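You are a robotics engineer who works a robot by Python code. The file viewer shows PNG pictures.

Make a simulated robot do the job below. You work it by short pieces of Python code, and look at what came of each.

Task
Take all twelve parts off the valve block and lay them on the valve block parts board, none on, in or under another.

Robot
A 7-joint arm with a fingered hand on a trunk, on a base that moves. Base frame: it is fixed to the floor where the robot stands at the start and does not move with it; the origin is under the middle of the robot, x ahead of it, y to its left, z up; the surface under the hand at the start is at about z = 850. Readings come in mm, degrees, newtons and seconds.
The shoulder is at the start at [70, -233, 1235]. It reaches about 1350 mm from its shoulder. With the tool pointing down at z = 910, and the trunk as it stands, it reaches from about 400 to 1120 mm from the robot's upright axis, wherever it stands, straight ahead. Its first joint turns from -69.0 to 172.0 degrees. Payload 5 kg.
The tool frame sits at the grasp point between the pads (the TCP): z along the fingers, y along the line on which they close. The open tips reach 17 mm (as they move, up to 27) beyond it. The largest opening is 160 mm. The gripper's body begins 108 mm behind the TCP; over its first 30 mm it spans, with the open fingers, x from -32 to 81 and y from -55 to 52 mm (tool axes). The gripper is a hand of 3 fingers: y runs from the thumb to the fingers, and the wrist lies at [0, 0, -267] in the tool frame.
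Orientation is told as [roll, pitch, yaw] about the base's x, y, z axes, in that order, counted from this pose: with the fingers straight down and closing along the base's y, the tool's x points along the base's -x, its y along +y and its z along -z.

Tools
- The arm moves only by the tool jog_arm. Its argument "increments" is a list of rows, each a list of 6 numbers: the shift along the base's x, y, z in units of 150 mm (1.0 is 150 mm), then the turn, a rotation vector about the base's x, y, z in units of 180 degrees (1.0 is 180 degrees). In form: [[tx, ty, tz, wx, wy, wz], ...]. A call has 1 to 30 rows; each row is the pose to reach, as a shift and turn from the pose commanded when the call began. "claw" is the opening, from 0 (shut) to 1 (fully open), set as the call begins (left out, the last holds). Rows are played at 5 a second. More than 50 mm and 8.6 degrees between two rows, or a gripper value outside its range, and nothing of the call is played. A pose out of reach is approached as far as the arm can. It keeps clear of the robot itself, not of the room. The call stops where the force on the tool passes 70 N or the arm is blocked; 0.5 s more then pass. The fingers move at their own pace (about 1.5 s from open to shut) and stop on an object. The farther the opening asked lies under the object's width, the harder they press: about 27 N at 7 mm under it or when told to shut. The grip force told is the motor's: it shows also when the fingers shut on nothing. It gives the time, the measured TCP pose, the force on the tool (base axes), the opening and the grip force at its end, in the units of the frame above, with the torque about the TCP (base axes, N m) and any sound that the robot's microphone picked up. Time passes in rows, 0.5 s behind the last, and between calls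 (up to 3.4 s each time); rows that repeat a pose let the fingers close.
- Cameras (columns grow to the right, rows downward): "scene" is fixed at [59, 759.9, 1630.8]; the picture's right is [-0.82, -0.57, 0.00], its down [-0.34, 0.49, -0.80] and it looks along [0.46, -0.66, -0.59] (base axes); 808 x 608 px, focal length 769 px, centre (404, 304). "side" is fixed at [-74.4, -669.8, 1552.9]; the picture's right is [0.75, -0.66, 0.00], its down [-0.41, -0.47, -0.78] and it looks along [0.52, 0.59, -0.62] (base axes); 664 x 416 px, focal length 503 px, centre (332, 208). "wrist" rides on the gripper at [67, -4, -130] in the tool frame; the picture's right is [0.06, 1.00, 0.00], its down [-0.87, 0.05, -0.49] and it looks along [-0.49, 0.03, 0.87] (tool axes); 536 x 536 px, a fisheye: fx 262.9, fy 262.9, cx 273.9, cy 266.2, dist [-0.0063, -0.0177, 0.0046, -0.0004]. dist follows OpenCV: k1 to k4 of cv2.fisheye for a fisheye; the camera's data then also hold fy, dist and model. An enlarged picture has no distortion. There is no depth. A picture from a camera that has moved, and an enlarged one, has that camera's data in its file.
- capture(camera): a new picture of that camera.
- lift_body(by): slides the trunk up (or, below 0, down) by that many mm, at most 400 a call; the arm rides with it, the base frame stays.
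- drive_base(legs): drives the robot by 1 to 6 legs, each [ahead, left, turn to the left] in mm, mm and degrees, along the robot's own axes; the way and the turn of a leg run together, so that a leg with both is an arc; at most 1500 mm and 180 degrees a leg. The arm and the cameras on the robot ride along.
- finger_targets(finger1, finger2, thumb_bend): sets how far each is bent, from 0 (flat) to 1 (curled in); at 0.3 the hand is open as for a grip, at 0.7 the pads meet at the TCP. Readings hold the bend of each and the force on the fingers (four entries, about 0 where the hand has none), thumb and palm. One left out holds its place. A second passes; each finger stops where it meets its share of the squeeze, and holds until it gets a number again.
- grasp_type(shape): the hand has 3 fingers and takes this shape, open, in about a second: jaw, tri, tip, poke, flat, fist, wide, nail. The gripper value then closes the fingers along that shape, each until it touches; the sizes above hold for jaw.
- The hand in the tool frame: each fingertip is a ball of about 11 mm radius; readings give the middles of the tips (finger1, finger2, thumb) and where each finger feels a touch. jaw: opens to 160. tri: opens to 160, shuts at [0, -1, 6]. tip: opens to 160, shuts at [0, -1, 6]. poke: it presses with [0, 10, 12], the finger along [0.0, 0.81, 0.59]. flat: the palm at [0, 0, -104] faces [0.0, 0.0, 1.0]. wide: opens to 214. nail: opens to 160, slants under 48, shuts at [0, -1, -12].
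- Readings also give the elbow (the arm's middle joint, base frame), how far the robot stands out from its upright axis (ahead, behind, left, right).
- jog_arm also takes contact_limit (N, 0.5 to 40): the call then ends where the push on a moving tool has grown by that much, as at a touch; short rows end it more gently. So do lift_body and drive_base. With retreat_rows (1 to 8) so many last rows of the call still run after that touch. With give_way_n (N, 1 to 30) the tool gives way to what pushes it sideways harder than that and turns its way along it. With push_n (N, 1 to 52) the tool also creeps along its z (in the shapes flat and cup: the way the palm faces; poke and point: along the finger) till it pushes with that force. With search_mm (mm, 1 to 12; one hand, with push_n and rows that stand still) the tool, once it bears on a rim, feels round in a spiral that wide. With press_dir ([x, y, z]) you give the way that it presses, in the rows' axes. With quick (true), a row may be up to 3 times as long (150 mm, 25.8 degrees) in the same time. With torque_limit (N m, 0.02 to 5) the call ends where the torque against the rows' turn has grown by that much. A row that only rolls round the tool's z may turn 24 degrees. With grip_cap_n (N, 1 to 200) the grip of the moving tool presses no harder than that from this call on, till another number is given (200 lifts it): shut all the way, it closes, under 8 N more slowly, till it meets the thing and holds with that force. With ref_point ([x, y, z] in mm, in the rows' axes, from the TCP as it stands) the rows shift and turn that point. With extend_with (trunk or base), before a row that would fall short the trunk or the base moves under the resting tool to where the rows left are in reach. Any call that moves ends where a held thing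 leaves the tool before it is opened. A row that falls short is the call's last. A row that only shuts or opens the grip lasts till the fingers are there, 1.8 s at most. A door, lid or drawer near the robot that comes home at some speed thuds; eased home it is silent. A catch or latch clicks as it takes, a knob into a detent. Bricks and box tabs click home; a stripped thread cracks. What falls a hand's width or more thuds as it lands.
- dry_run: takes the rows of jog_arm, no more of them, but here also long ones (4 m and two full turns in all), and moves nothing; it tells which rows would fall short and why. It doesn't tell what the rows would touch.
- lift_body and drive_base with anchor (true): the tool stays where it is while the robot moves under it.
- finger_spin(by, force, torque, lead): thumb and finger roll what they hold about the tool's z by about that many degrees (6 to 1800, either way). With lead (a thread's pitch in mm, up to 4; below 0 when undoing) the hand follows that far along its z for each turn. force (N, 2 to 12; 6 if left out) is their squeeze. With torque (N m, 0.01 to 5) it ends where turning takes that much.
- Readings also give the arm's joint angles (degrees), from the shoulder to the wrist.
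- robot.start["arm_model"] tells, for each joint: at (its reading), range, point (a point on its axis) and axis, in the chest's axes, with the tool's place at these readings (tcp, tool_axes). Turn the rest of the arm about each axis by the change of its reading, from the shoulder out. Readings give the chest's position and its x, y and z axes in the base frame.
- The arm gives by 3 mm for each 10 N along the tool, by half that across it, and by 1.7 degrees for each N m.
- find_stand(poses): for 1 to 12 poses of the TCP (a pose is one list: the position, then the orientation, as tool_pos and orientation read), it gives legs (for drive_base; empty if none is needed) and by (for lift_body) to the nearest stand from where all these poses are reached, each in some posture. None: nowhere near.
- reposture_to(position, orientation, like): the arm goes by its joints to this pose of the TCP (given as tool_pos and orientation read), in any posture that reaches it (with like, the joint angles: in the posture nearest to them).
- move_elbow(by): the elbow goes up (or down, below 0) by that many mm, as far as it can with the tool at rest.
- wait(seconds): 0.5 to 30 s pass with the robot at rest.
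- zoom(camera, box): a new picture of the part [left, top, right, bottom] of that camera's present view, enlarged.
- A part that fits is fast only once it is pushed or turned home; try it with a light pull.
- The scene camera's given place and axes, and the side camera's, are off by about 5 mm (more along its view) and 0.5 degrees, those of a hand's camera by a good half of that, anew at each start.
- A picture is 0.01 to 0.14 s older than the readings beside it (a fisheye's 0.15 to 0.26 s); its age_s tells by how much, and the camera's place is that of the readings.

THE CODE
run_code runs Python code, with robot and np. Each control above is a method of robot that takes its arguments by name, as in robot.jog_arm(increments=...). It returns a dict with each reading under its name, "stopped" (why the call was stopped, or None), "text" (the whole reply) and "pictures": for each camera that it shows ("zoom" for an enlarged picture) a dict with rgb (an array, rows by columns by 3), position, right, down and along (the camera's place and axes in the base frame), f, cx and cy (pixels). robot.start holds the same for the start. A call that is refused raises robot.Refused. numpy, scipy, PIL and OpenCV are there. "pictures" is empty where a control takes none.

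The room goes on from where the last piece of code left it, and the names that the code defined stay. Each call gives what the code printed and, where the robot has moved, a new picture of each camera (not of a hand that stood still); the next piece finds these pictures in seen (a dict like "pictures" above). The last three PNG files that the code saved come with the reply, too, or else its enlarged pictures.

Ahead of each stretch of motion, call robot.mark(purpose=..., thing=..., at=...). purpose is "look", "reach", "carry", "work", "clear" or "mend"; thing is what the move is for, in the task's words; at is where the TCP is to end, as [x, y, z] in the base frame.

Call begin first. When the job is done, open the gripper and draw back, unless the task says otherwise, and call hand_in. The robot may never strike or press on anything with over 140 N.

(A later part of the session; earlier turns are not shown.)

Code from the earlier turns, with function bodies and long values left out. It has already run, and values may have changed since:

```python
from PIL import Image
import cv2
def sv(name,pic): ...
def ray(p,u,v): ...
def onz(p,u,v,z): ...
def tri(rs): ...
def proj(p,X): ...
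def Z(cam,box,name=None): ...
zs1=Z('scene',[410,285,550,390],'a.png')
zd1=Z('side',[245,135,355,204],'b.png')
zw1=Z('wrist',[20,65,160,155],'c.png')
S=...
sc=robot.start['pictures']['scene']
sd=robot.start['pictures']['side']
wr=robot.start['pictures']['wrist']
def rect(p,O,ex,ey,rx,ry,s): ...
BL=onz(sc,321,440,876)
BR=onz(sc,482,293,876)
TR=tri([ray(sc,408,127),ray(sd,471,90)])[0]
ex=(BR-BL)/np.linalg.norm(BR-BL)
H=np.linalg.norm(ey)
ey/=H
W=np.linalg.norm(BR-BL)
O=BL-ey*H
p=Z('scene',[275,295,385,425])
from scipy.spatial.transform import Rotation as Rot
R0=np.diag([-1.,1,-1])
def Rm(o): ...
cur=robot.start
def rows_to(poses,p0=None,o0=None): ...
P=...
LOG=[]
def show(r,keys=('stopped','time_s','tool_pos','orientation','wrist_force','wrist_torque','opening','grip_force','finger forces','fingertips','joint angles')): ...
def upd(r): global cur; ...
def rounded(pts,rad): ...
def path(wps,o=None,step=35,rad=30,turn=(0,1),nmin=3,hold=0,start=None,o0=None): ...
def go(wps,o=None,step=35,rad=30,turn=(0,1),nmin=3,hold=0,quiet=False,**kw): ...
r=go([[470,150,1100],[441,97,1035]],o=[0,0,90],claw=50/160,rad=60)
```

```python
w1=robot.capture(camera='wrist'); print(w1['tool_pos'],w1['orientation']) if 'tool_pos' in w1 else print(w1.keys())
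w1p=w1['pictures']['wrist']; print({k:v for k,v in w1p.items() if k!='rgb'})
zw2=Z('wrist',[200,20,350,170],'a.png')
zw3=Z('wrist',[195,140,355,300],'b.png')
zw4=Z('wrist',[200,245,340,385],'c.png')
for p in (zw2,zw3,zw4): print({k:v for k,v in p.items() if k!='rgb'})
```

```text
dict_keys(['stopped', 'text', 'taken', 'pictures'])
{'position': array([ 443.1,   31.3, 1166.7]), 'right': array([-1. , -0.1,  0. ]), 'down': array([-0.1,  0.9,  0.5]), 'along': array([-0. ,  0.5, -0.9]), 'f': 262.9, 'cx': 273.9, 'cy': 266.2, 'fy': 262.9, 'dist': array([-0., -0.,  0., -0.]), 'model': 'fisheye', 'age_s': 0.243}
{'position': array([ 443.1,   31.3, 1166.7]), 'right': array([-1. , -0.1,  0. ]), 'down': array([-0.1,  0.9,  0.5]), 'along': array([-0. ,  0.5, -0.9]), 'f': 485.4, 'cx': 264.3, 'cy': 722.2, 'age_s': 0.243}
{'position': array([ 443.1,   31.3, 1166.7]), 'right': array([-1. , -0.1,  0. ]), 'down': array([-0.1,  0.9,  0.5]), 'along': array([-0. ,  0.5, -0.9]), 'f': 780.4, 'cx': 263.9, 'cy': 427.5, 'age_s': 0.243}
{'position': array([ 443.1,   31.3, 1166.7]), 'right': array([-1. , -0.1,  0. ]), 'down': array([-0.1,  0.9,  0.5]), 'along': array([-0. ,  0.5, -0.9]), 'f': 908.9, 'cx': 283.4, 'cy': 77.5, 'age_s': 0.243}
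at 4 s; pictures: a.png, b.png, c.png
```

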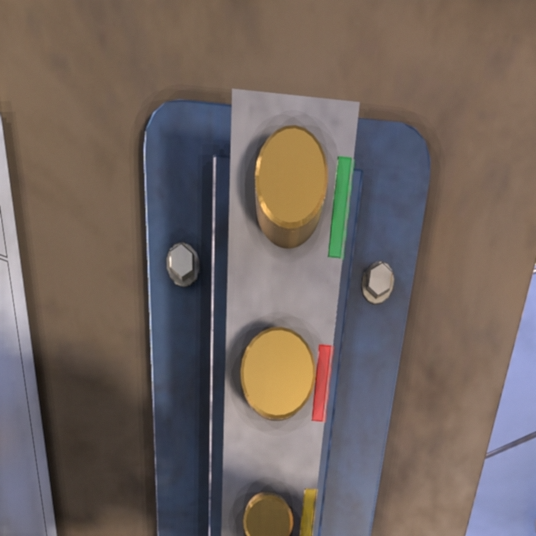

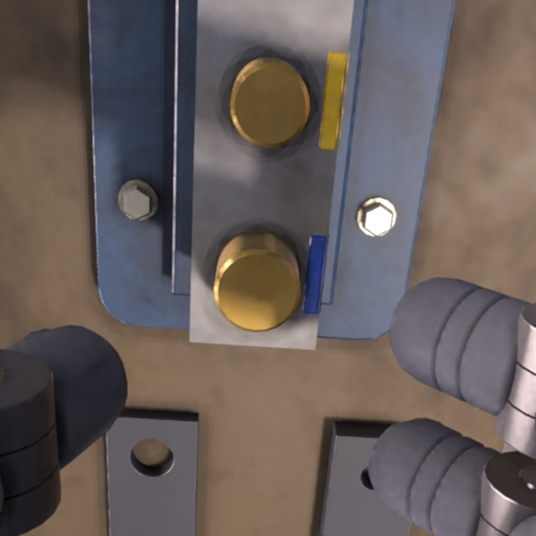

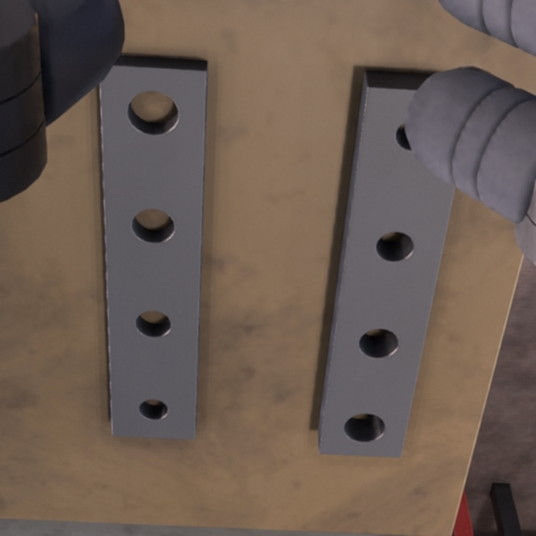

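```python
from scipy.optimize import least_squares
def zp(base,box,W,H):
    s=min(W/(box[2]-box[0]),H/(box[3]-box[1])); c=((box[0]+box[2])/2,(box[1]+box[3])/2)
    q={k:base[k] for k in('position','right','down','along')}; q.update(f=base['f']*s,cx=W/2+(base['cx']-c[0])*s,cy=H/2+(base['cy']-c[1])*s); return q
sA=zp(sc,[260,420,490,608],808,608); sB=zp(sc,[390,280,570,460],808,608); sC=zp(sc,[500,240,660,360],808,608)
dB=zp(sd,[235,130,435,330],664,416)
print(zp(sc,[410,285,550,390],808,608),zs1['f'],zs1['cx'],zs1['cy'])
w0z={k:wr[k] for k in('position','right','down','along')}; w0z.update(f=211.2,cx=452.6,cy=452.6)
OBS=[]
def ob(n,cam,p,uv,s=1.0): OBS.append((n,cam,{k:v for k,v in p.items() if k!='rgb'},np.array(uv,float),s))
for k,(a,b,c) in S.items(): ob(k,'scene',zs1,a,1.5); ob(k,'side',zd1,b,1.5); ob(k,'wrist',zw1,c,2)
ob('green','wrist',zw2,(291,176),1.5); ob('red','wrist',zw2,(277,372.5),1); ob('yellow','wrist',zw3,(270,103),1); ob('blue','wrist',zw3,(257,291),1)
ob('cFL','scene',zs1,(288,532),2); ob('cFL','side',zd1,(108,107),2); ob('cFL','wrist',zw3,(316,350),1); ob('cFL','wrist',zw1,(371,357),2)
ob('cFR','scene',zs1,(663,144),2); ob('cFR','side',zd1,(417,334),2); ob('cFR','wrist',zw2,(359.5,101.5),1); ob('cFR','wrist',zw1,(101,332),2)
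ob('cBL','scene',zs1,(154,473),2); ob('cBL','wrist',zw3,(189.5,342),1); ob('cBL','wrist',zw1,(391,426),2)
ob('cBR','side',zd1,(502,291),2); ob('cBR','wrist',zw2,(232,89),1); ob('cBR','wrist',zw1,(141,403),2)
for n,a,b,c in [('A1',(422,106),(153,112),(371,313)),('A2',(338.5,193),(153.5,226),(406,317)),('A3',(248,286),(153.5,324),(440,320.5)),('A4',(150,387),(153.5,409),(474.5,323)),('B1',(630,209),None,(362,224)),('B2',(550,304),(395,246),(403,228)),('B3',(463,408),(378.5,343),(443.5,232)),('B4',(368.5,519),(364.5,427),(484.5,236.5))]:
    ob(n,'scene',sA,a,1); ob(n,'wrist',w0z,c,1)
    if b: ob(n,'wrist',zw4,b,1)
for n,a,b in [('C1',(281,453),(346,259)),('C2',(358,367),(387,291)),('C3',(430,285),(431,326)),('C4',(498,207),(477,362))]: ob(n,'scene',sC,a,1); ob(n,'side',dB,b,1)
ob('boltFR','scene',zs1,(694,463),2); ob('boltFR','wrist',zw2,(379,278),1); ob('boltFR','side',dB,(259,193),1.5)
ob('boltFL','scene',sB,(408,479),1.5); ob('boltFL','wrist',zw3,(377,219),1); ob('boltFL','side',zd1,(93,340),2); ob('boltFL','wrist',zw1,(419,355),2)
ob('boltBL','scene',sB,(225,391),1.5); ob('boltBL','wrist',zw3,(135,201),1); ob('boltBL','wrist',zw1,(449,477),2)
ob('bdBR','scene',sc,(462,203),1.5); ob('bdBR','side',sd,(562,247),1); ob('bdFR','scene',sc,(672,273),1.5); ob('bdFR','side',sd,(413,375),1)
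ob('shTR','scene',sc,(408,127),1); ob('shTR','side',sd,(471,90),1)
def corr(p,d):
    M=np.stack([p['right'],p['down'],p['along']],1); M2=M@Rot.from_rotvec(d[3:],degrees=True).as_matrix()
    q=dict(p); q['position']=np.array(p['position'])+M@d[:3]; q['right'],q['down'],q['along']=M2.T; return q
CI={'scene':0,'side':1,'wrist':2}
def BA():
    global CAL,PT
    names=sorted({o[0] for o in OBS}); X0=np.array([tri([ray(o[2],*o[3]) for o in OBS if o[0]==n])[0] for n in names])
    sig=np.array([[4,4,7,.4,.4,.4],[4,4,7,.4,.4,.4],[2,2,3,.25,.25,.25]])
    def res(x):
        D=x[:18].reshape(3,6); X=x[18:].reshape(-1,3); r=[(D/sig).ravel()]
        for n,c,p,uv,s in OBS: r.append((proj(corr(p,D[CI[c]]),X[names.index(n)])[0]-uv)/s)
        for grp in (['blue','yellow','red','green'],['cFL','cFR','cBL','cBR'],['A1','A2','A3','A4'],['B1','B2','B3','B4'],['C1','C2','C3','C4'],['boltFR','boltFL','boltBL']):
            z=np.array([X[names.index(n),2] for n in grp]); r.append((z-z.mean())/0.2)
        return np.concatenate(r)
    s=least_squares(res,np.r_[np.zeros(18),X0.ravel()],loss='soft_l1')
    CAL={c:s.x[:18].reshape(3,6)[i] for c,i in CI.items()}; PT=dict(zip(names,s.x[18:].reshape(-1,3)))
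    print('rms',np.sqrt(np.mean(s.fun**2)),'max',np.abs(s.fun).max())
    for c in CAL: print(c,np.round(CAL[c],2).tolist())
    for n in names: print(n,PT[n])
BA()
def C(cam,p): return corr(p,CAL[cam])
def toolM(r): return Rm(r['orientation'])@R0
def tips(r): return np.array(r['tool_pos'])+np.array(r['fingertips'])@toolM(r).T
im=zw3['rgb'].copy()
for q,col in((zw3,(255,0,0)),(C('wrist',zw3),(0,255,0))):
    for t in tips(cur):
        u=proj(q,t)[0]; d=np.linalg.norm(t-q['position']); cv2.circle(im,tuple(int(round(a)) for a in u),int(q['f']*11/d),col,1)
Image.fromarray(im).save('a.png')
```

```text
{'position': array([  59. ,  759.9, 1630.8]), 'right': array([-0.8, -0.6,  0. ]), 'down': array([-0.3,  0.5, -0.8]), 'along': array([ 0.5, -0.7, -0.6]), 'f': 4437.074285714285, 'cx': -34.62857142857143, 'cy': 110.65714285714287} 4437.3 -34.6 110.7
rms 0.5463333958379379 max 3.463437182826425
scene [0.88, 2.88, -0.07, -0.03, -0.05, 0.5]
side [-0.43, 0.43, 3.15, -0.28, 0.05, -0.19]
wrist [0.45, -0.6, -4.84, 0.3, 0.01, 0.02]
A1 [481.1 213.  875.2]
A2 [481.5 268.  875.2]
A3 [482.1 322.6 875.2]
A4 [482.7 377.4 875.1]
B1 [381.6 214.1 879.9]
B2 [382.  268.8 879.9]
B3 [382.5 323.7 879.9]
B4 [383.2 378.3 879.9]
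C1 [ 407.7 -154.8  872.1]
C2 [ 406.9 -209.4  872.1]
C3 [ 406.4 -264.3  872.1]
C4 [ 406.  -318.8  872.1]
bdBR [ 745.8 -425.   872.4]
bdFR [ 313.  -419.9  868.5]
blue [440.2  94.8 983.1]
boltBL [484.6  98.2 885.8]
boltFL [396.6  99.6 885.8]
boltFR [395.3 -40.5 885.8]
cBL [458.2 117.1 966. ]
cBR [456.6 -58.1 966. ]
cFL [422.4 117.4 966.1]
cFR [420.7 -57.9 966. ]
green [439.1 -36.3 983. ]
red [439.5   7.4 983. ]
shTR [ 707.4 -181.1 1130.3]
yellow [439.7  50.9 982.9]
at 4 s; pictures: a.png
```

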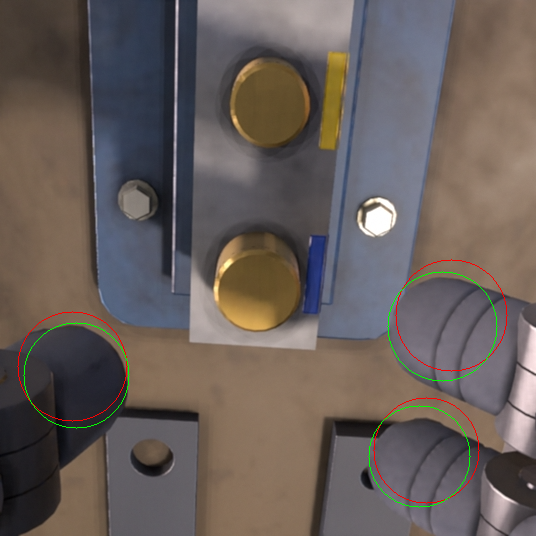

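```python
r=go([[442.2,94.8,1005],[442.2,94.8,984.5]],o=[0,0,90],step=16,rad=10,claw=40/160)
r=upd(robot.jog_arm(increments=[[0]*6]*4,claw=0,grip_cap_n=18)); show(r)
zw=Z('wrist',[195,160,355,320],'a.png'); Z('scene',[410,285,550,390],'b.png')
```

```text
stopped=None; time_s=5.5; tool_pos=[443.1, 95.6, 985.0]; orientation=[0.0, 0.1, 90.4]; wrist_force=[0.2, 0.3, 0.1]; wrist_torque=[-0.02, 0.01, 0.01]; opening=39.6; grip_force=0.1; finger forces=[0.0, 0.1, 0.0, 0.0, 0.0, 0.0]; fingertips=[[15.2, 30.4, 6.1], [-14.8, 29.9, 6.1], [0.4, -32.0, 4.7]]; joint angles=[123.0, 8.1, -105.0, 133.0, -60.6, 17.2, 34.7]
stopped=None; time_s=7.6; tool_pos=[442.4, 94.2, 984.9]; orientation=[-0.1, 0.0, 90.4]; wrist_force=[2.6, 0.6, -0.4]; wrist_torque=[0.0, -0.01, 0.0]; opening=10.9; grip_force=18.2; finger forces=[6.5, 7.4, 0.0, 0.0, 15.2, 0.0]; fingertips=[[15.4, 14.2, 6.1], [-14.8, 14.1, 6.1], [0.2, -15.9, 3.6]]; joint angles=[123.1, 8.1, -105.0, 133.0, -60.6, 17.2, 34.7]
   > touch: [[8.3, 10.5, 6.8], [-9.5, 9.9, 7.3], [0.0, -8.0, 7.4]]
at 8 s; pictures: scene, wrist, side, a.png, b.png
```

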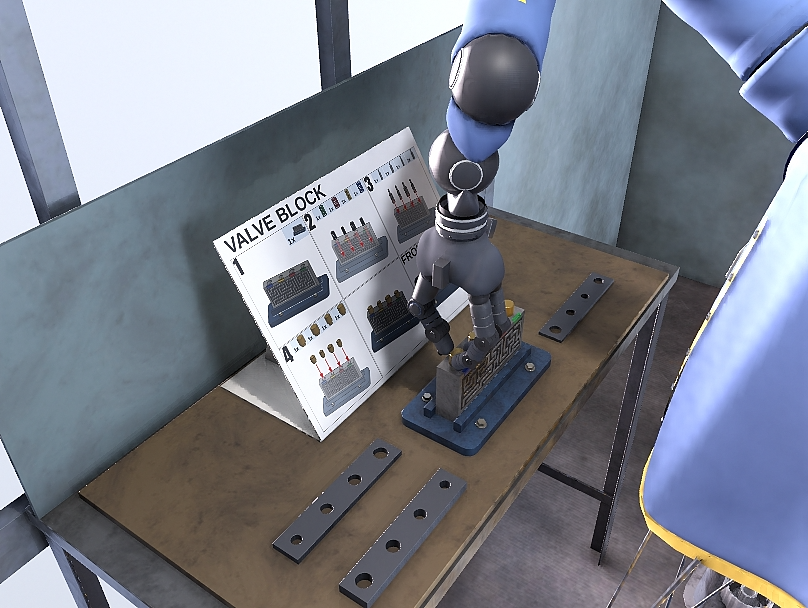

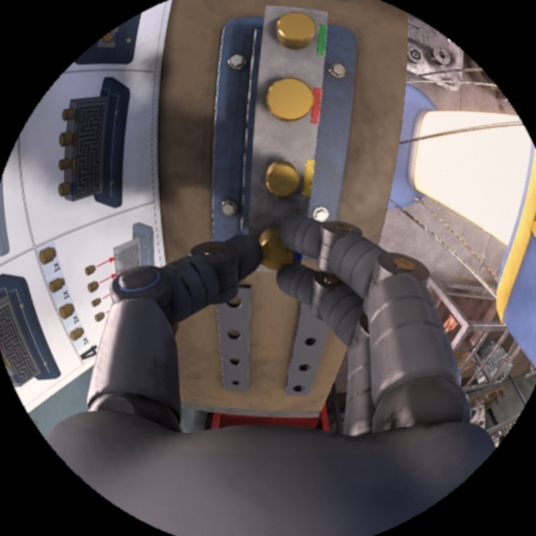

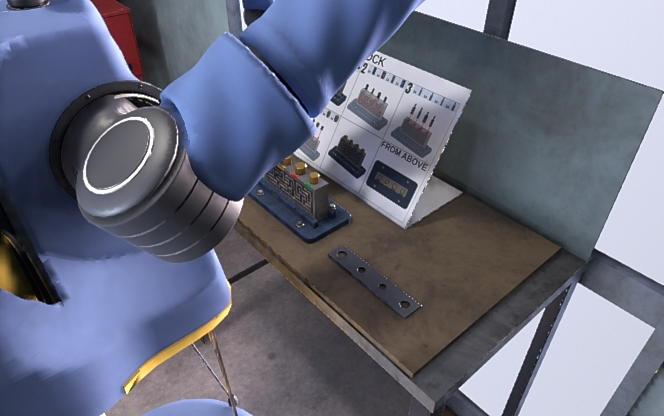

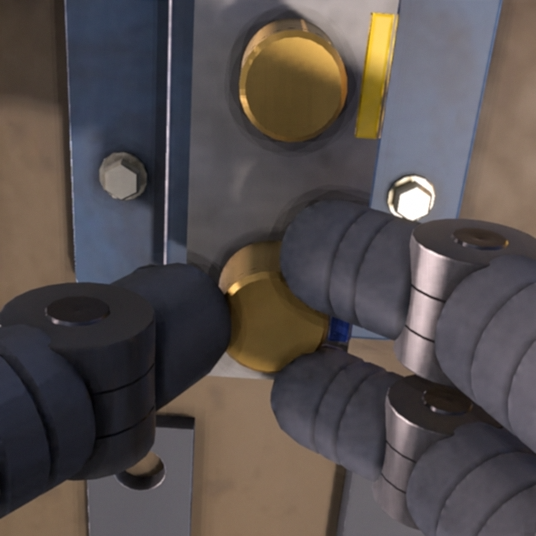

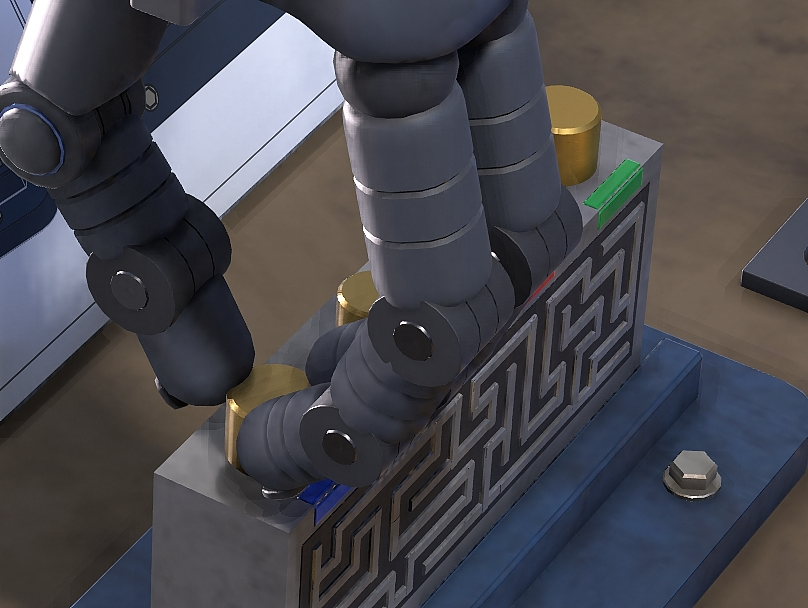

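```python
robot.mark(purpose='carry',thing='plug of the blue bore',at=[432,200,890])
r=upd(robot.jog_arm(increments=[[0,0,z/150,0,0,0] for z in (3,7,12,17,22,27,32)],contact_limit=20)); show(r)
zw=Z('wrist',[195,140,355,300],'a.png'); zs=Z('scene',[410,285,550,390],'b.png')
```

```text
stopped=None; time_s=9.5; tool_pos=[442.3, 93.9, 1016.7]; orientation=[0.0, 0.1, 90.4]; wrist_force=[-0.8, 0.2, -0.5]; wrist_torque=[-0.03, 0.0, -0.02]; opening=7.0; grip_force=17.7; finger forces=[6.3, 6.2, 0.0, 0.0, 10.2, 0.0]; fingertips=[[15.2, 10.8, 5.2], [-15.1, 9.1, 5.4], [-0.5, -8.6, 1.9]]; joint angles=[125.1, 9.4, -102.7, 132.7, -61.4, 20.8, 34.4]
   > touch: [[9.0, 7.9, 15.6], [-9.1, 8.0, 16.2], [-0.2, -9.4, 15.9]]
   > heard: pop
at 10 s; pictures: scene, wrist, side, a.png, b.png
```

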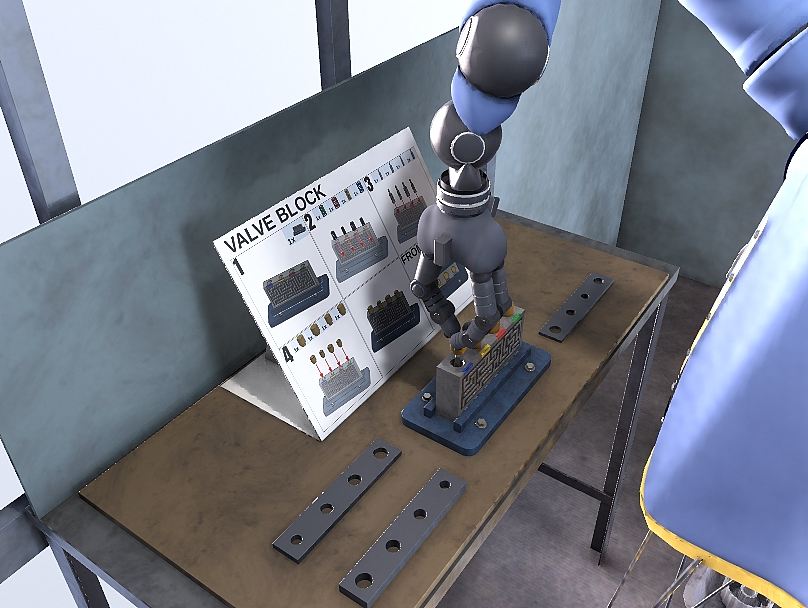

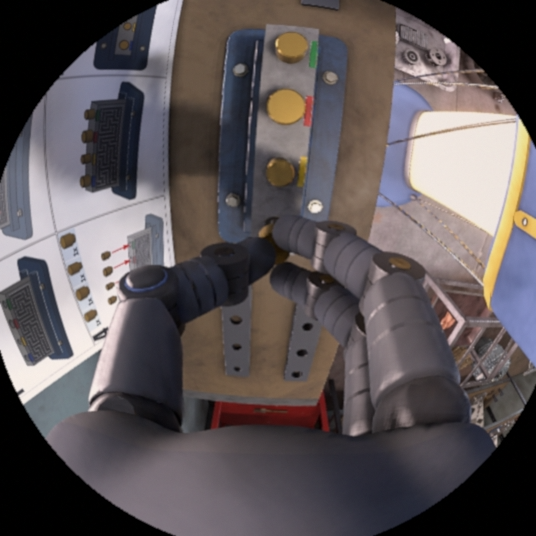

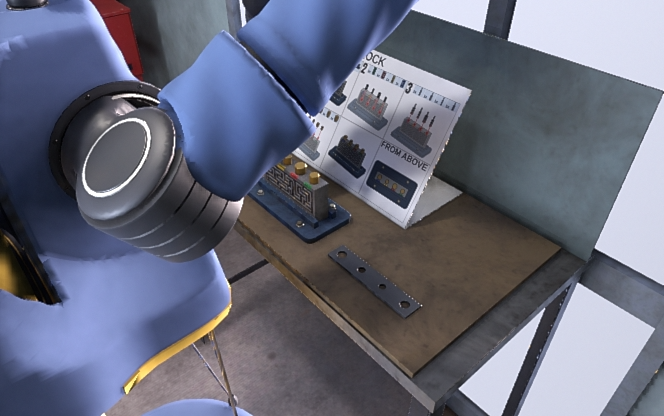

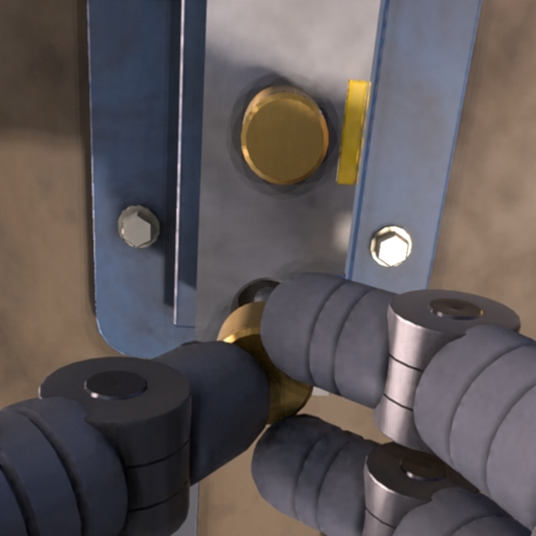

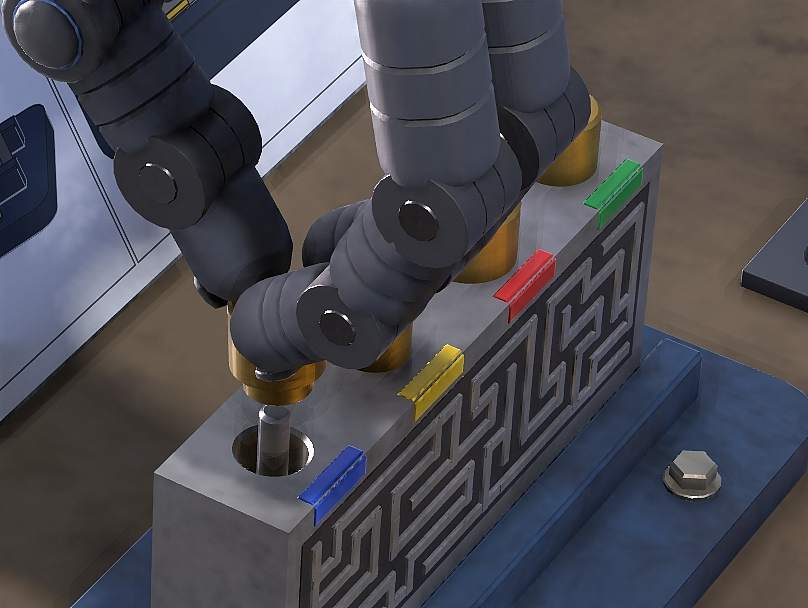

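```python
scC=C('scene',sc)
for uv in [(79,491),(321,440),(221,386)]: print(onz(scC,*uv,866))
robot.mark(purpose='carry',thing='plug of the blue bore',at=[542,385,896])
r=go([[446,110,1028],[490,220,1015],[542,385,950],[542,385,908]],o=[0,0,90],step=28,rad=45)
zs=Z('scene',[190,440,330,545],'a.png')
```

```text
[762.5 472.7 866. ]
[566.3 233.2 866. ]
[755.9 232.9 866. ]
stopped=None; time_s=14.3; tool_pos=[541.2, 383.8, 909.2]; orientation=[-0.1, 0.1, 89.8]; wrist_force=[-0.2, 0.1, -0.8]; wrist_torque=[-0.01, 0.01, 0.02]; opening=7.0; grip_force=17.9; finger forces=[7.3, 7.3, 0.0, 0.1, 9.2, 0.0]; fingertips=[[14.9, 9.2, 5.4], [-15.5, 9.8, 3.6], [-0.5, -8.6, 1.9]]; joint angles=[116.2, -19.7, -110.8, 92.5, -59.1, 23.0, 24.2]
   > touch: [[9.1, 7.5, 16.1], [-8.6, 6.5, 15.9], [0.0, -9.6, 15.7]]
at 14 s; pictures: scene, wrist, side, a.png
```

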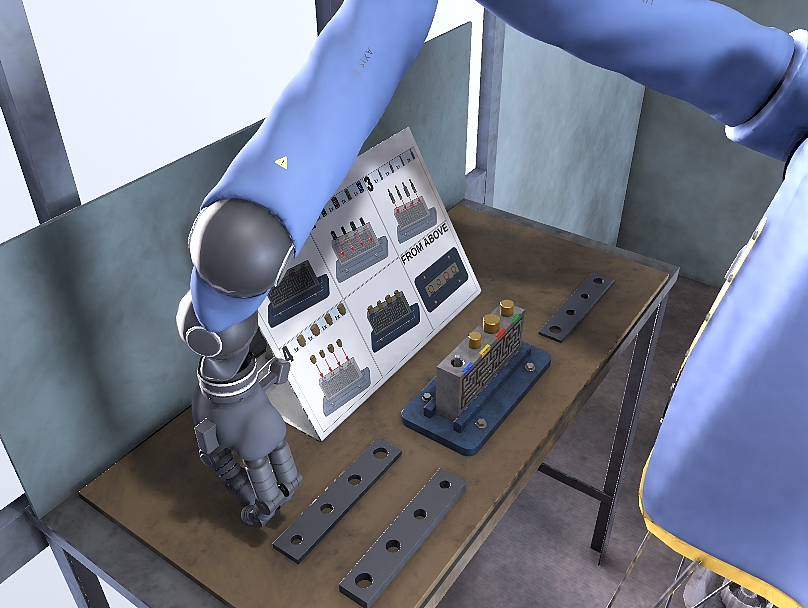

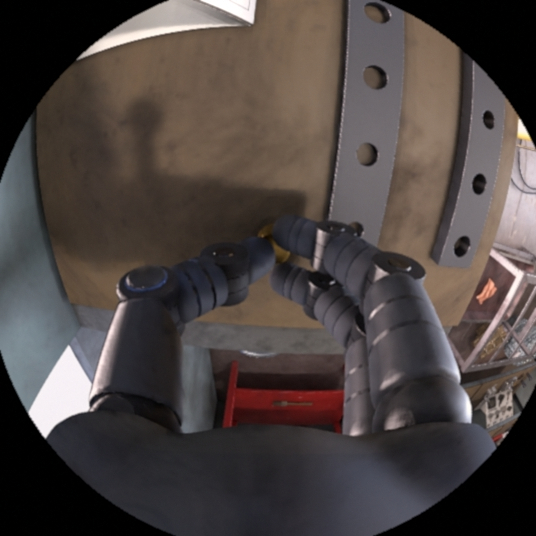

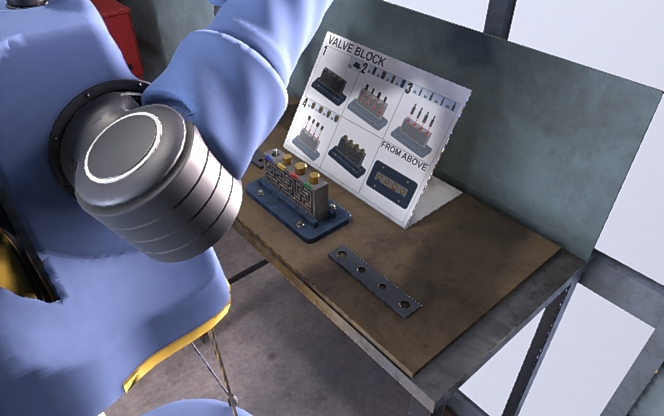

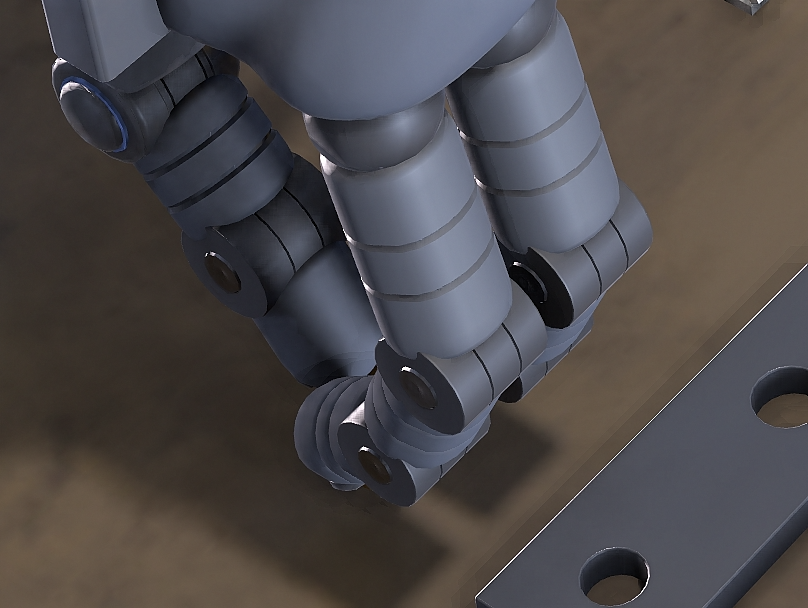

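```python
r=upd(robot.jog_arm(increments=[[0,0,-z/150,0,0,0] for z in (4,8,10,12,14,16,18,20)],contact_limit=2.5)); show(r)
```

```text
stopped=stopped in row 5: the force on the tool changed by as much as was asked; the commanded pose now lies on the row's line, as far along as the tool got; time_s=15.8; tool_pos=[542.3, 385.8, 898.6]; orientation=[-0.1, 0.1, 89.8]; wrist_force=[0.5, -0.8, 0.9]; wrist_torque=[-0.02, 0.0, -0.04]; opening=7.1; grip_force=18.2; finger forces=[8.1, 7.7, 0.1, 0.1, 10.7, 0.0]; fingertips=[[15.5, 9.9, 4.1], [-15.5, 9.8, 3.6], [-0.5, -8.6, 1.9]]; joint angles=[115.4, -20.0, -111.3, 92.2, -58.9, 22.4, 24.1]
   > touch: [[8.8, 7.3, 15.9], [-9.2, 6.6, 16.0], [0.6, -10.5, 15.0]]
at 16 s; pictures: scene, wrist, side
```

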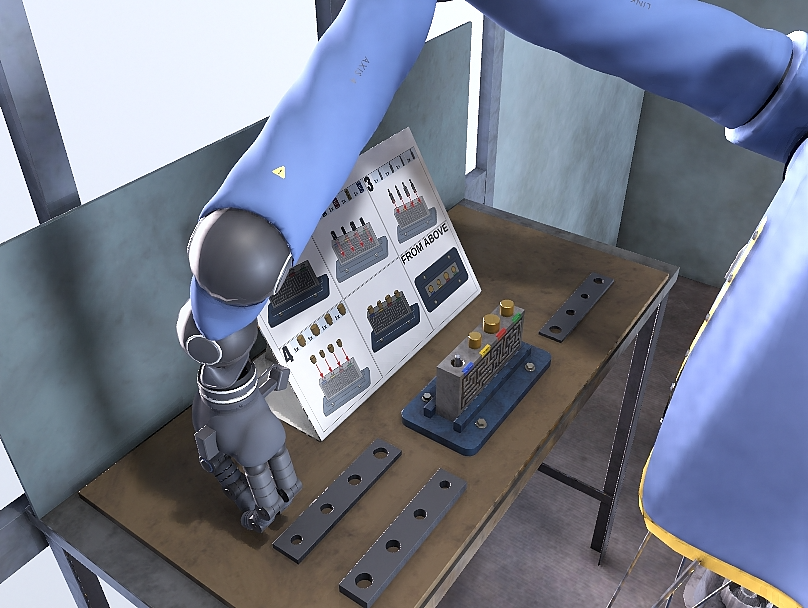

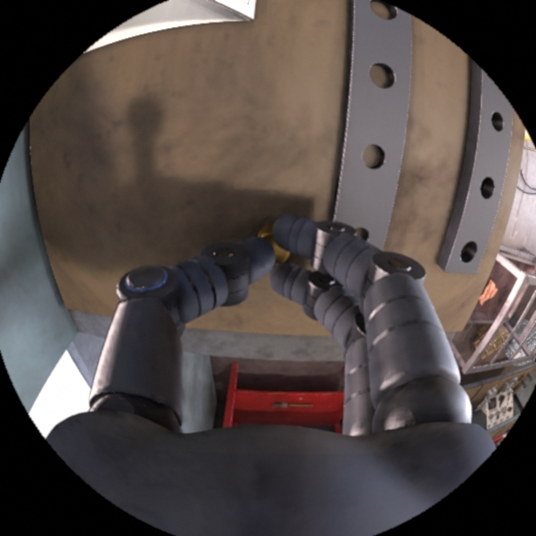

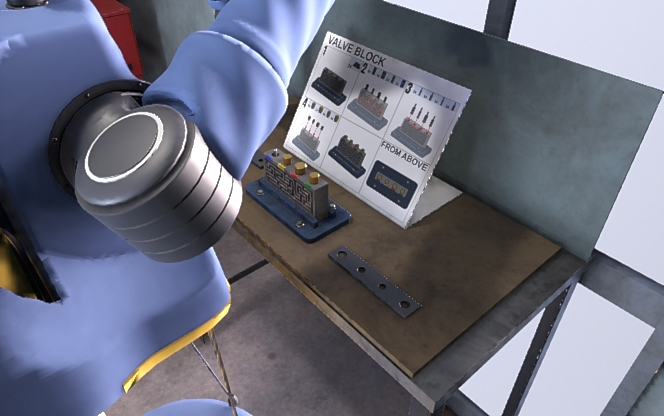

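```python
robot.mark(purpose='clear',thing='plug of the blue bore',at=[542,385,940])
r=upd(robot.jog_arm(increments=[[0]*6]*2,claw=38/160)); show(r)
robot.mark(purpose='reach',thing='plug of the yellow bore',at=[442.4,50.8,983.5])
r=go([[542,385,960],[480,200,1035],[442.4,50.8,1030],[442.4,50.8,998]],o=[0,0,90],step=36,rad=40)
Z('scene',[190,440,330,545],'a.png'); zw=Z('wrist',[195,140,355,300],'b.png')
print(proj(C('wrist',zw),[PT['yellow'],PT['red']]))
```

```text
stopped=None; time_s=17.0; tool_pos=[541.9, 385.6, 899.1]; orientation=[-0.1, 0.1, 89.8]; wrist_force=[0.2, 0.2, -0.3]; wrist_torque=[0.02, -0.01, 0.04]; opening=37.7; grip_force=0.1; finger forces=[0.1, 0.0, 0.1, 0.1, 0.0, 0.0]; fingertips=[[15.1, 29.1, 6.5], [-14.9, 28.7, 6.6], [-0.8, -31.0, 4.9]]; joint angles=[115.4, -20.0, -111.3, 92.2, -58.9, 22.4, 24.1]
stopped=None; time_s=21.5; tool_pos=[443.3, 51.0, 997.4]; orientation=[0.0, -0.1, 89.9]; wrist_force=[0.6, 0.1, -0.3]; wrist_torque=[0.0, -0.01, -0.02]; opening=37.7; grip_force=0.0; finger forces=[0.0, 0.0, 0.0, 0.0, 0.0, 0.0]; fingertips=[[15.1, 29.1, 6.5], [-14.9, 28.7, 6.6], [-0.8, -31.0, 4.9]]; joint angles=[123.8, 13.4, -104.7, 136.5, -61.8, 17.9, 33.4]
[[281.9 360.9]
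 [299.5 142.6]]
at 22 s; pictures: scene, wrist, side, a.png, b.png
```

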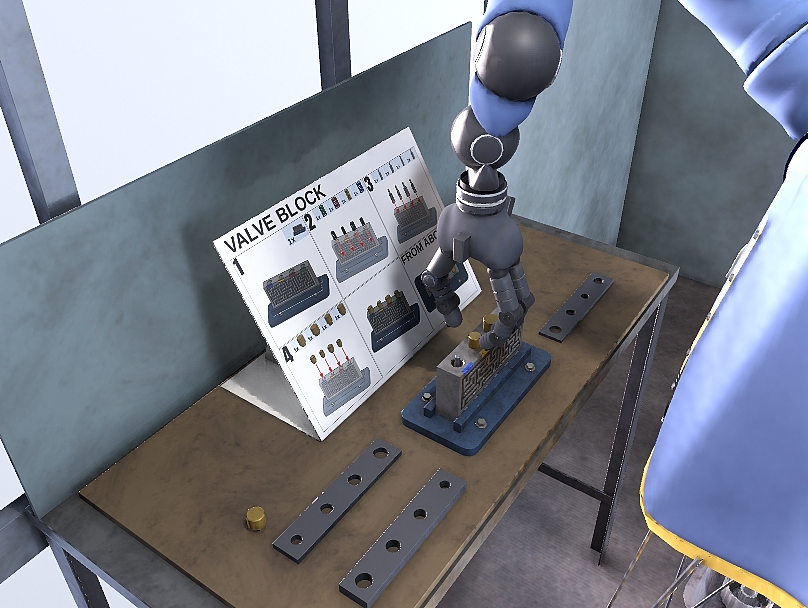

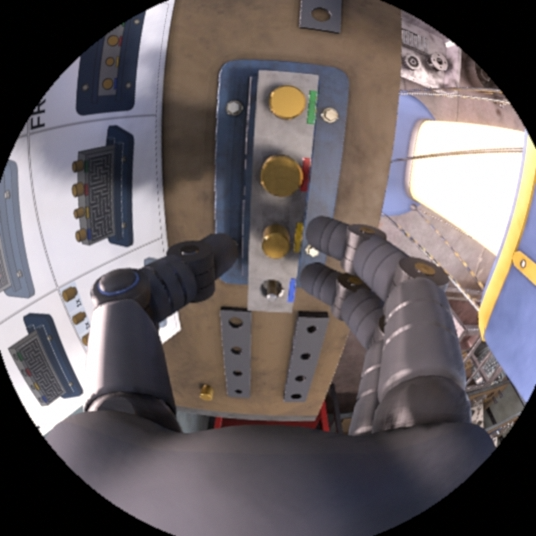

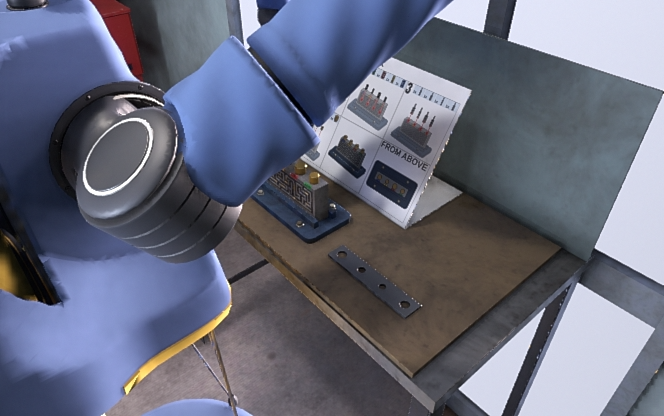

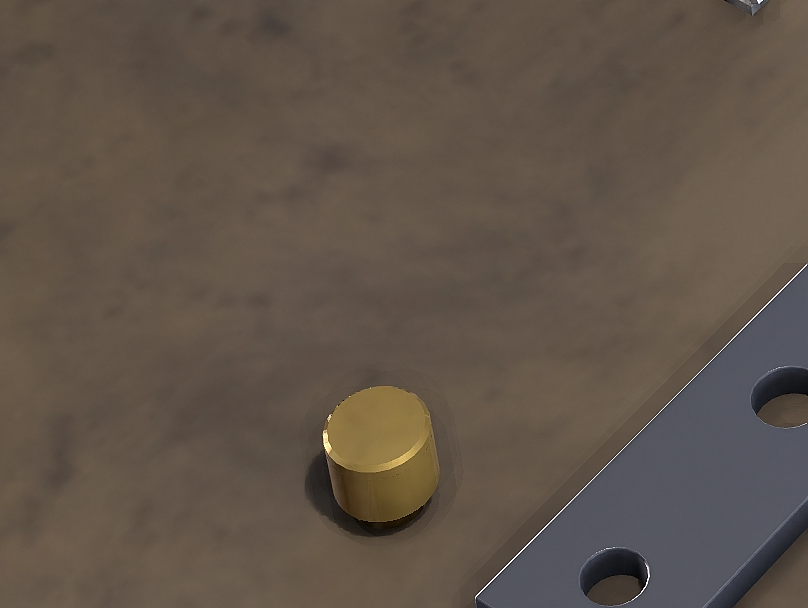

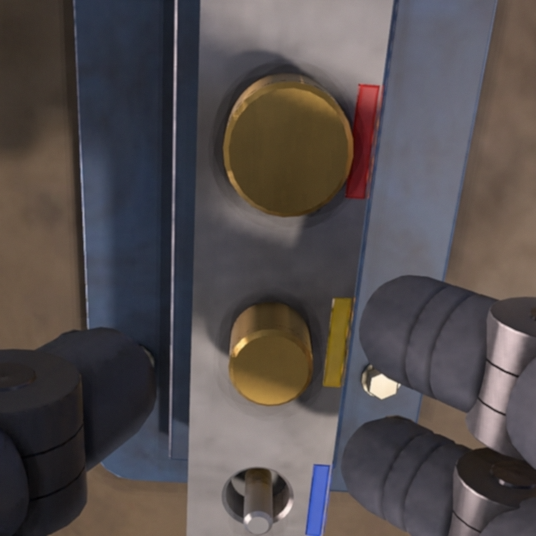

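```python
print(zw['position'],onz(C('wrist',zw),271,369,983),onz(C('wrist',zw),288,148,983),onz(C('wrist',zw),257,495,966))
zw=Z('wrist',[215,150,345,310],'a.png'); print(zw['position'],zw['age_s'])
print(proj(C('wrist',zw),[PT['yellow'],PT['red']]))
zs=Z('scene',[425,325,505,385],'b.png')
```

```text
[ 447.8  -13.6 1127.9] [441.9  52.9 983. ] [441.6   8.5 983. ] [442.6  96.5 966. ]
[ 447.8  -13.6 1127.9] 0.245
[[265.  326.7]
 [283.4  99.7]]
at 22 s; pictures: a.png, b.png
```

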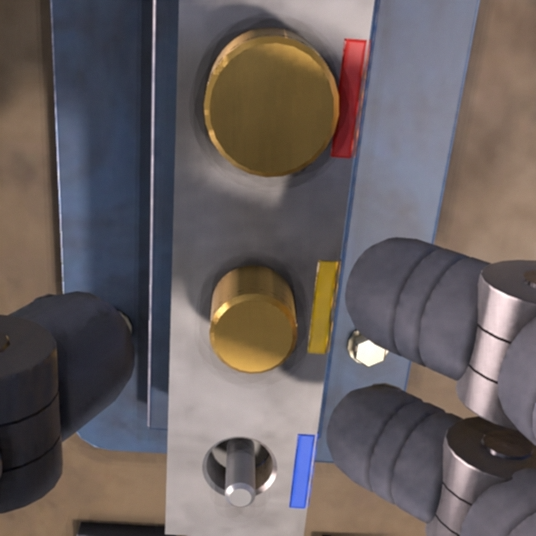

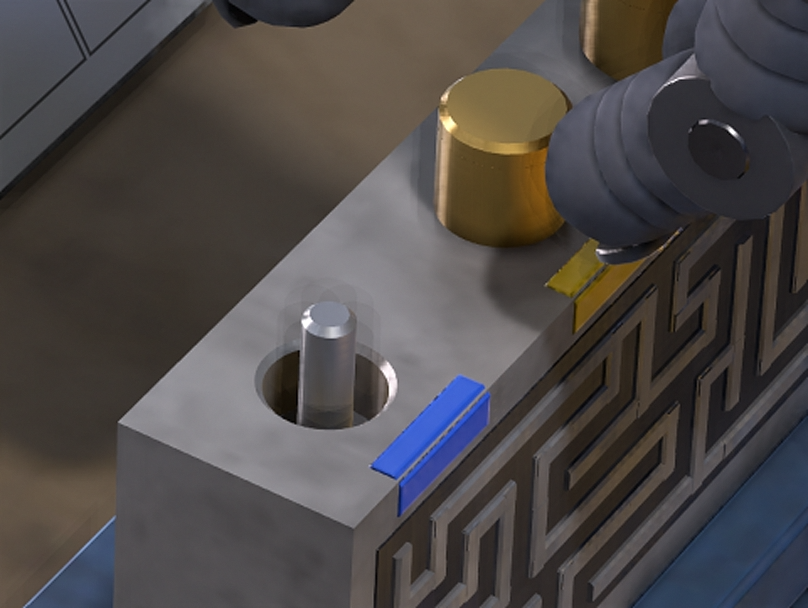

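```python
M0=toolM(robot.start)
print(M0.T@(wr['position']-np.array(robot.start['tool_pos'])), np.round(M0.T@np.stack([wr['right'],wr['down'],wr['along']],1),4).tolist())
r1=LOG[0]; M1=toolM(r1); print(M1.T@(w1p['position']-np.array(r1['tool_pos'])), np.round(M1.T@np.stack([w1p['right'],w1p['down'],w1p['along']],1),4).tolist())
MP=np.array([66.6,-3.8,-130.2]); MR=M0.T@np.stack([wr['right'],wr['down'],wr['along']],1)
CP=np.array([442.7,50.7,997.6]); CR=Rm([0,-0.05,90])
def Wc(p):
    q=dict(p); T=CR@R0; q['position']=CP+T@MP; q['right'],q['down'],q['along']=(T@MR).T; return C('wrist',q)
def eul(R): return Rot.from_matrix(R).as_euler('xyz',degrees=True)
def jog(rows,quiet=False,**kw):
    global CP,CR
    r=upd(robot.jog_arm(increments=[list(map(float,x)) for x in rows],**kw))
    rows=np.array(rows,float)
    if r['stopped'] is None and 'push_n' not in kw and 'give_way_n' not in kw:
        CP=CP+rows[-1,:3]*150; CR=Rot.from_rotvec(rows[-1,3:]*180,degrees=True).as_matrix()@CR
    else:
        A=np.vstack([np.zeros(6),rows]); t=np.linspace(0,len(A)-1,2000); D=np.stack([np.interp(t,np.arange(len(A)),A[:,k]) for k in range(6)],1)
        i=np.argmin(np.linalg.norm(CP+D[:,:3]*150-np.array(r['tool_pos']),axis=1))
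        CP=CP+D[i,:3]*150; CR=Rot.from_rotvec(D[i,3:]*180,degrees=True).as_matrix()@CR
        if 'push_n' in kw or 'give_way_n' in kw: CP=np.array(r['tool_pos'],float)
    if not quiet: show(r); print('   cmd',CP,eul(CR))
    return r
def go(wps,o=None,step=35,rad=30,turn=(0,1),nmin=3,hold=0,**kw):
    return jog(path(wps,o,step,rad,turn,nmin,hold,start=CP,o0=eul(CR)),**kw)
def dz(zs,**kw): return jog([[0,0,z/150,0,0,0] for z in zs],**kw)
q=Wc(zw); print(onz(q,253.5,335.5,983),onz(q,271.5,106,983),onz(q,240,467,966))
r=go([[442.9,50.7,983.6]],step=8)
r=dz([0]*3,claw=0,grip_cap_n=27)
Z('scene',[425,300,535,385],'a.png')
```

```text
[  65.6   -3.7 -130.7] [[0.0622, -0.8679, -0.4929], [0.998, 0.055, 0.0291], [0.0018, -0.4938, 0.8696]]
[  65.4   -3.6 -130.3] [[0.0633, -0.869, -0.4908], [0.998, 0.0549, 0.0314], [-0.0003, -0.4918, 0.8707]]
[440.7  50.4 983. ] [440.5   6.1 983. ] [441.   94.1 966. ]
stopped=None; time_s=22.4; tool_pos=[444.1, 51.7, 983.7]; orientation=[0.0, -0.2, 89.9]; wrist_force=[0.0, -0.3, -0.1]; wrist_torque=[0.04, -0.01, 0.01]; opening=37.7; grip_force=0.1; finger forces=[0.0, 0.0, 0.1, 0.0, 0.0, 0.0]; fingertips=[[15.1, 29.1, 6.5], [-14.9, 28.7, 6.6], [-0.8, -31.0, 4.9]]; joint angles=[122.5, 13.0, -105.6, 136.4, -61.8, 16.2, 33.3]
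   cmd [442.9  50.7 983.6] [ 0. -0. 90.]
stopped=None; time_s=24.8; tool_pos=[443.6, 51.8, 984.1]; orientation=[0.1, -0.1, 89.9]; wrist_force=[-0.3, -0.4, -0.2]; wrist_torque=[-0.04, 0.01, 0.02]; opening=6.5; grip_force=27.4; finger forces=[17.9, 15.8, 0.1, 0.0, 22.8, 0.1]; fingertips=[[14.6, 12.7, 6.2], [-14.6, 10.7, 4.4], [-0.2, -11.4, 2.8]]; joint angles=[122.5, 13.0, -105.5, 136.5, -61.8, 16.2, 33.4]
   > touch: [[8.6, 9.2, 4.8], [-7.9, 8.1, 5.6], [-0.3, -2.4, 3.6]]
   > heard: pop
   cmd [442.9  50.7 983.6] [ 0. -0. 90.]
at 25 s; pictures: scene, wrist, side, a.png
```

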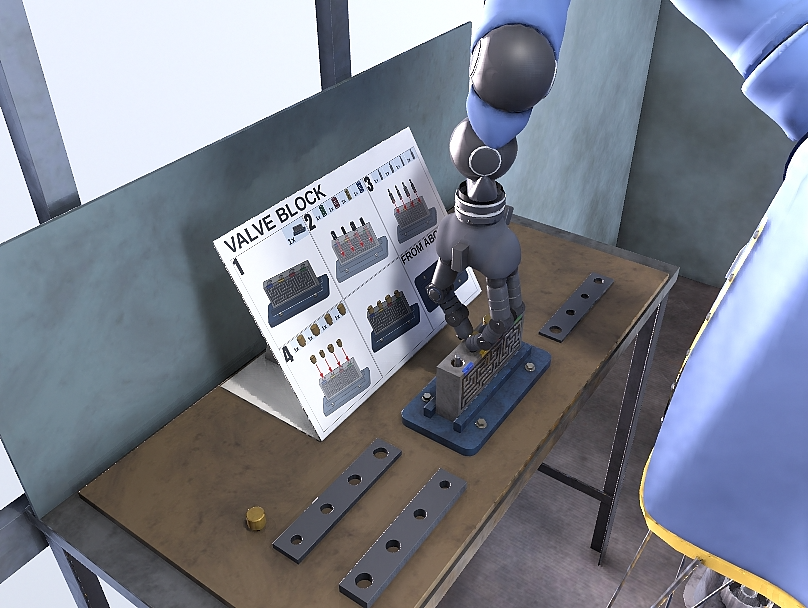

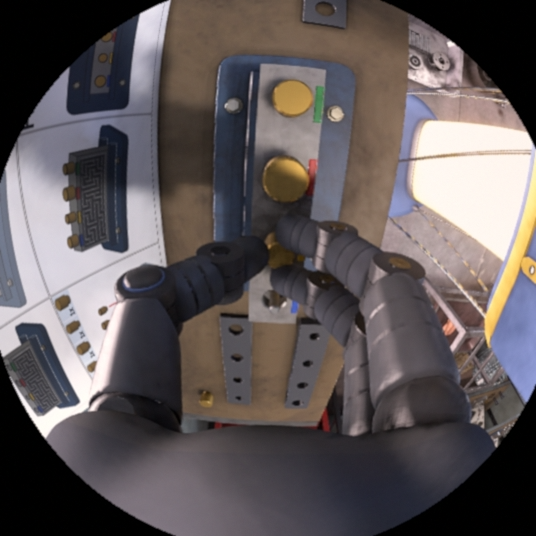

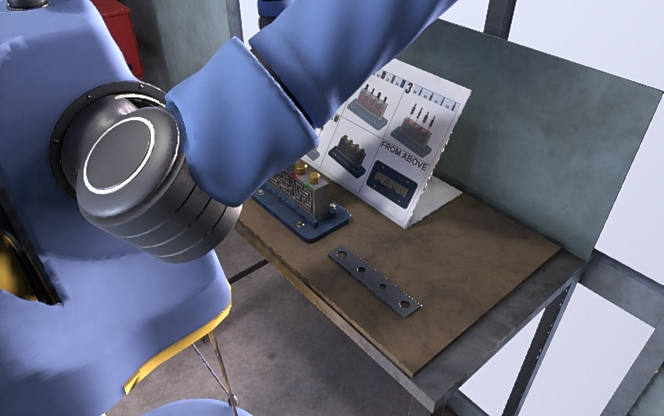

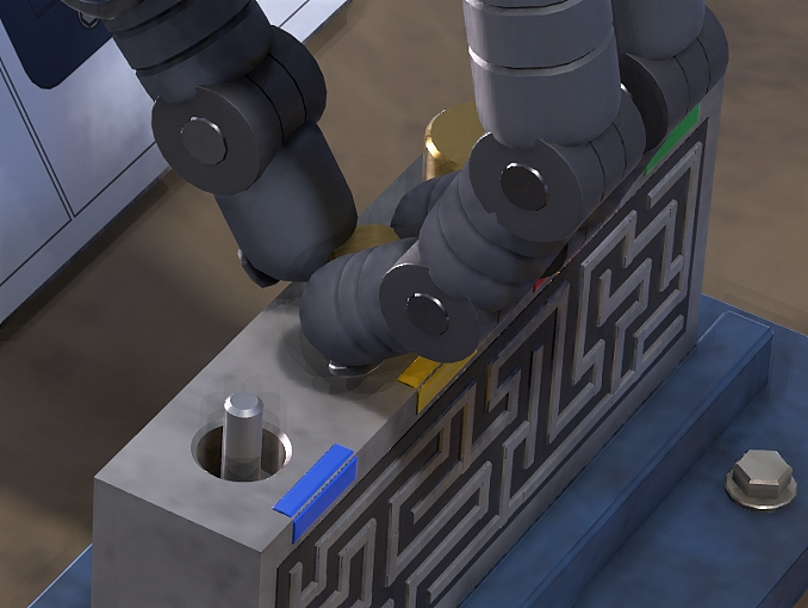

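```python
robot.mark(purpose='carry',thing='plug of the yellow bore',at=[542,345,892])
r=dz((3,7,12,17,22,27,32),contact_limit=20)
Z('scene',[425,300,535,385],'a.png'); Z('wrist',[215,170,345,300],'b.png')
```

```text
stopped=None; time_s=26.5; tool_pos=[442.6, 50.9, 1014.7]; orientation=[0.0, -0.1, 89.8]; wrist_force=[-0.1, -0.3, -0.5]; wrist_torque=[0.01, 0.01, 0.02]; opening=6.5; grip_force=27.1; finger forces=[18.2, 16.2, 0.0, 0.0, 22.6, 0.1]; fingertips=[[14.6, 12.7, 6.2], [-14.6, 10.7, 4.4], [-0.2, -11.4, 2.8]]; joint angles=[125.1, 14.1, -103.6, 136.2, -62.0, 20.1, 33.2]
   > touch: [[8.8, 8.7, 5.5], [-7.5, 9.0, 5.2], [-0.3, -3.2, 4.0]]
   cmd [ 442.9   50.7 1015.6] [ 0. -0. 90.]
at 27 s; pictures: scene, wrist, side, a.png, b.png
```

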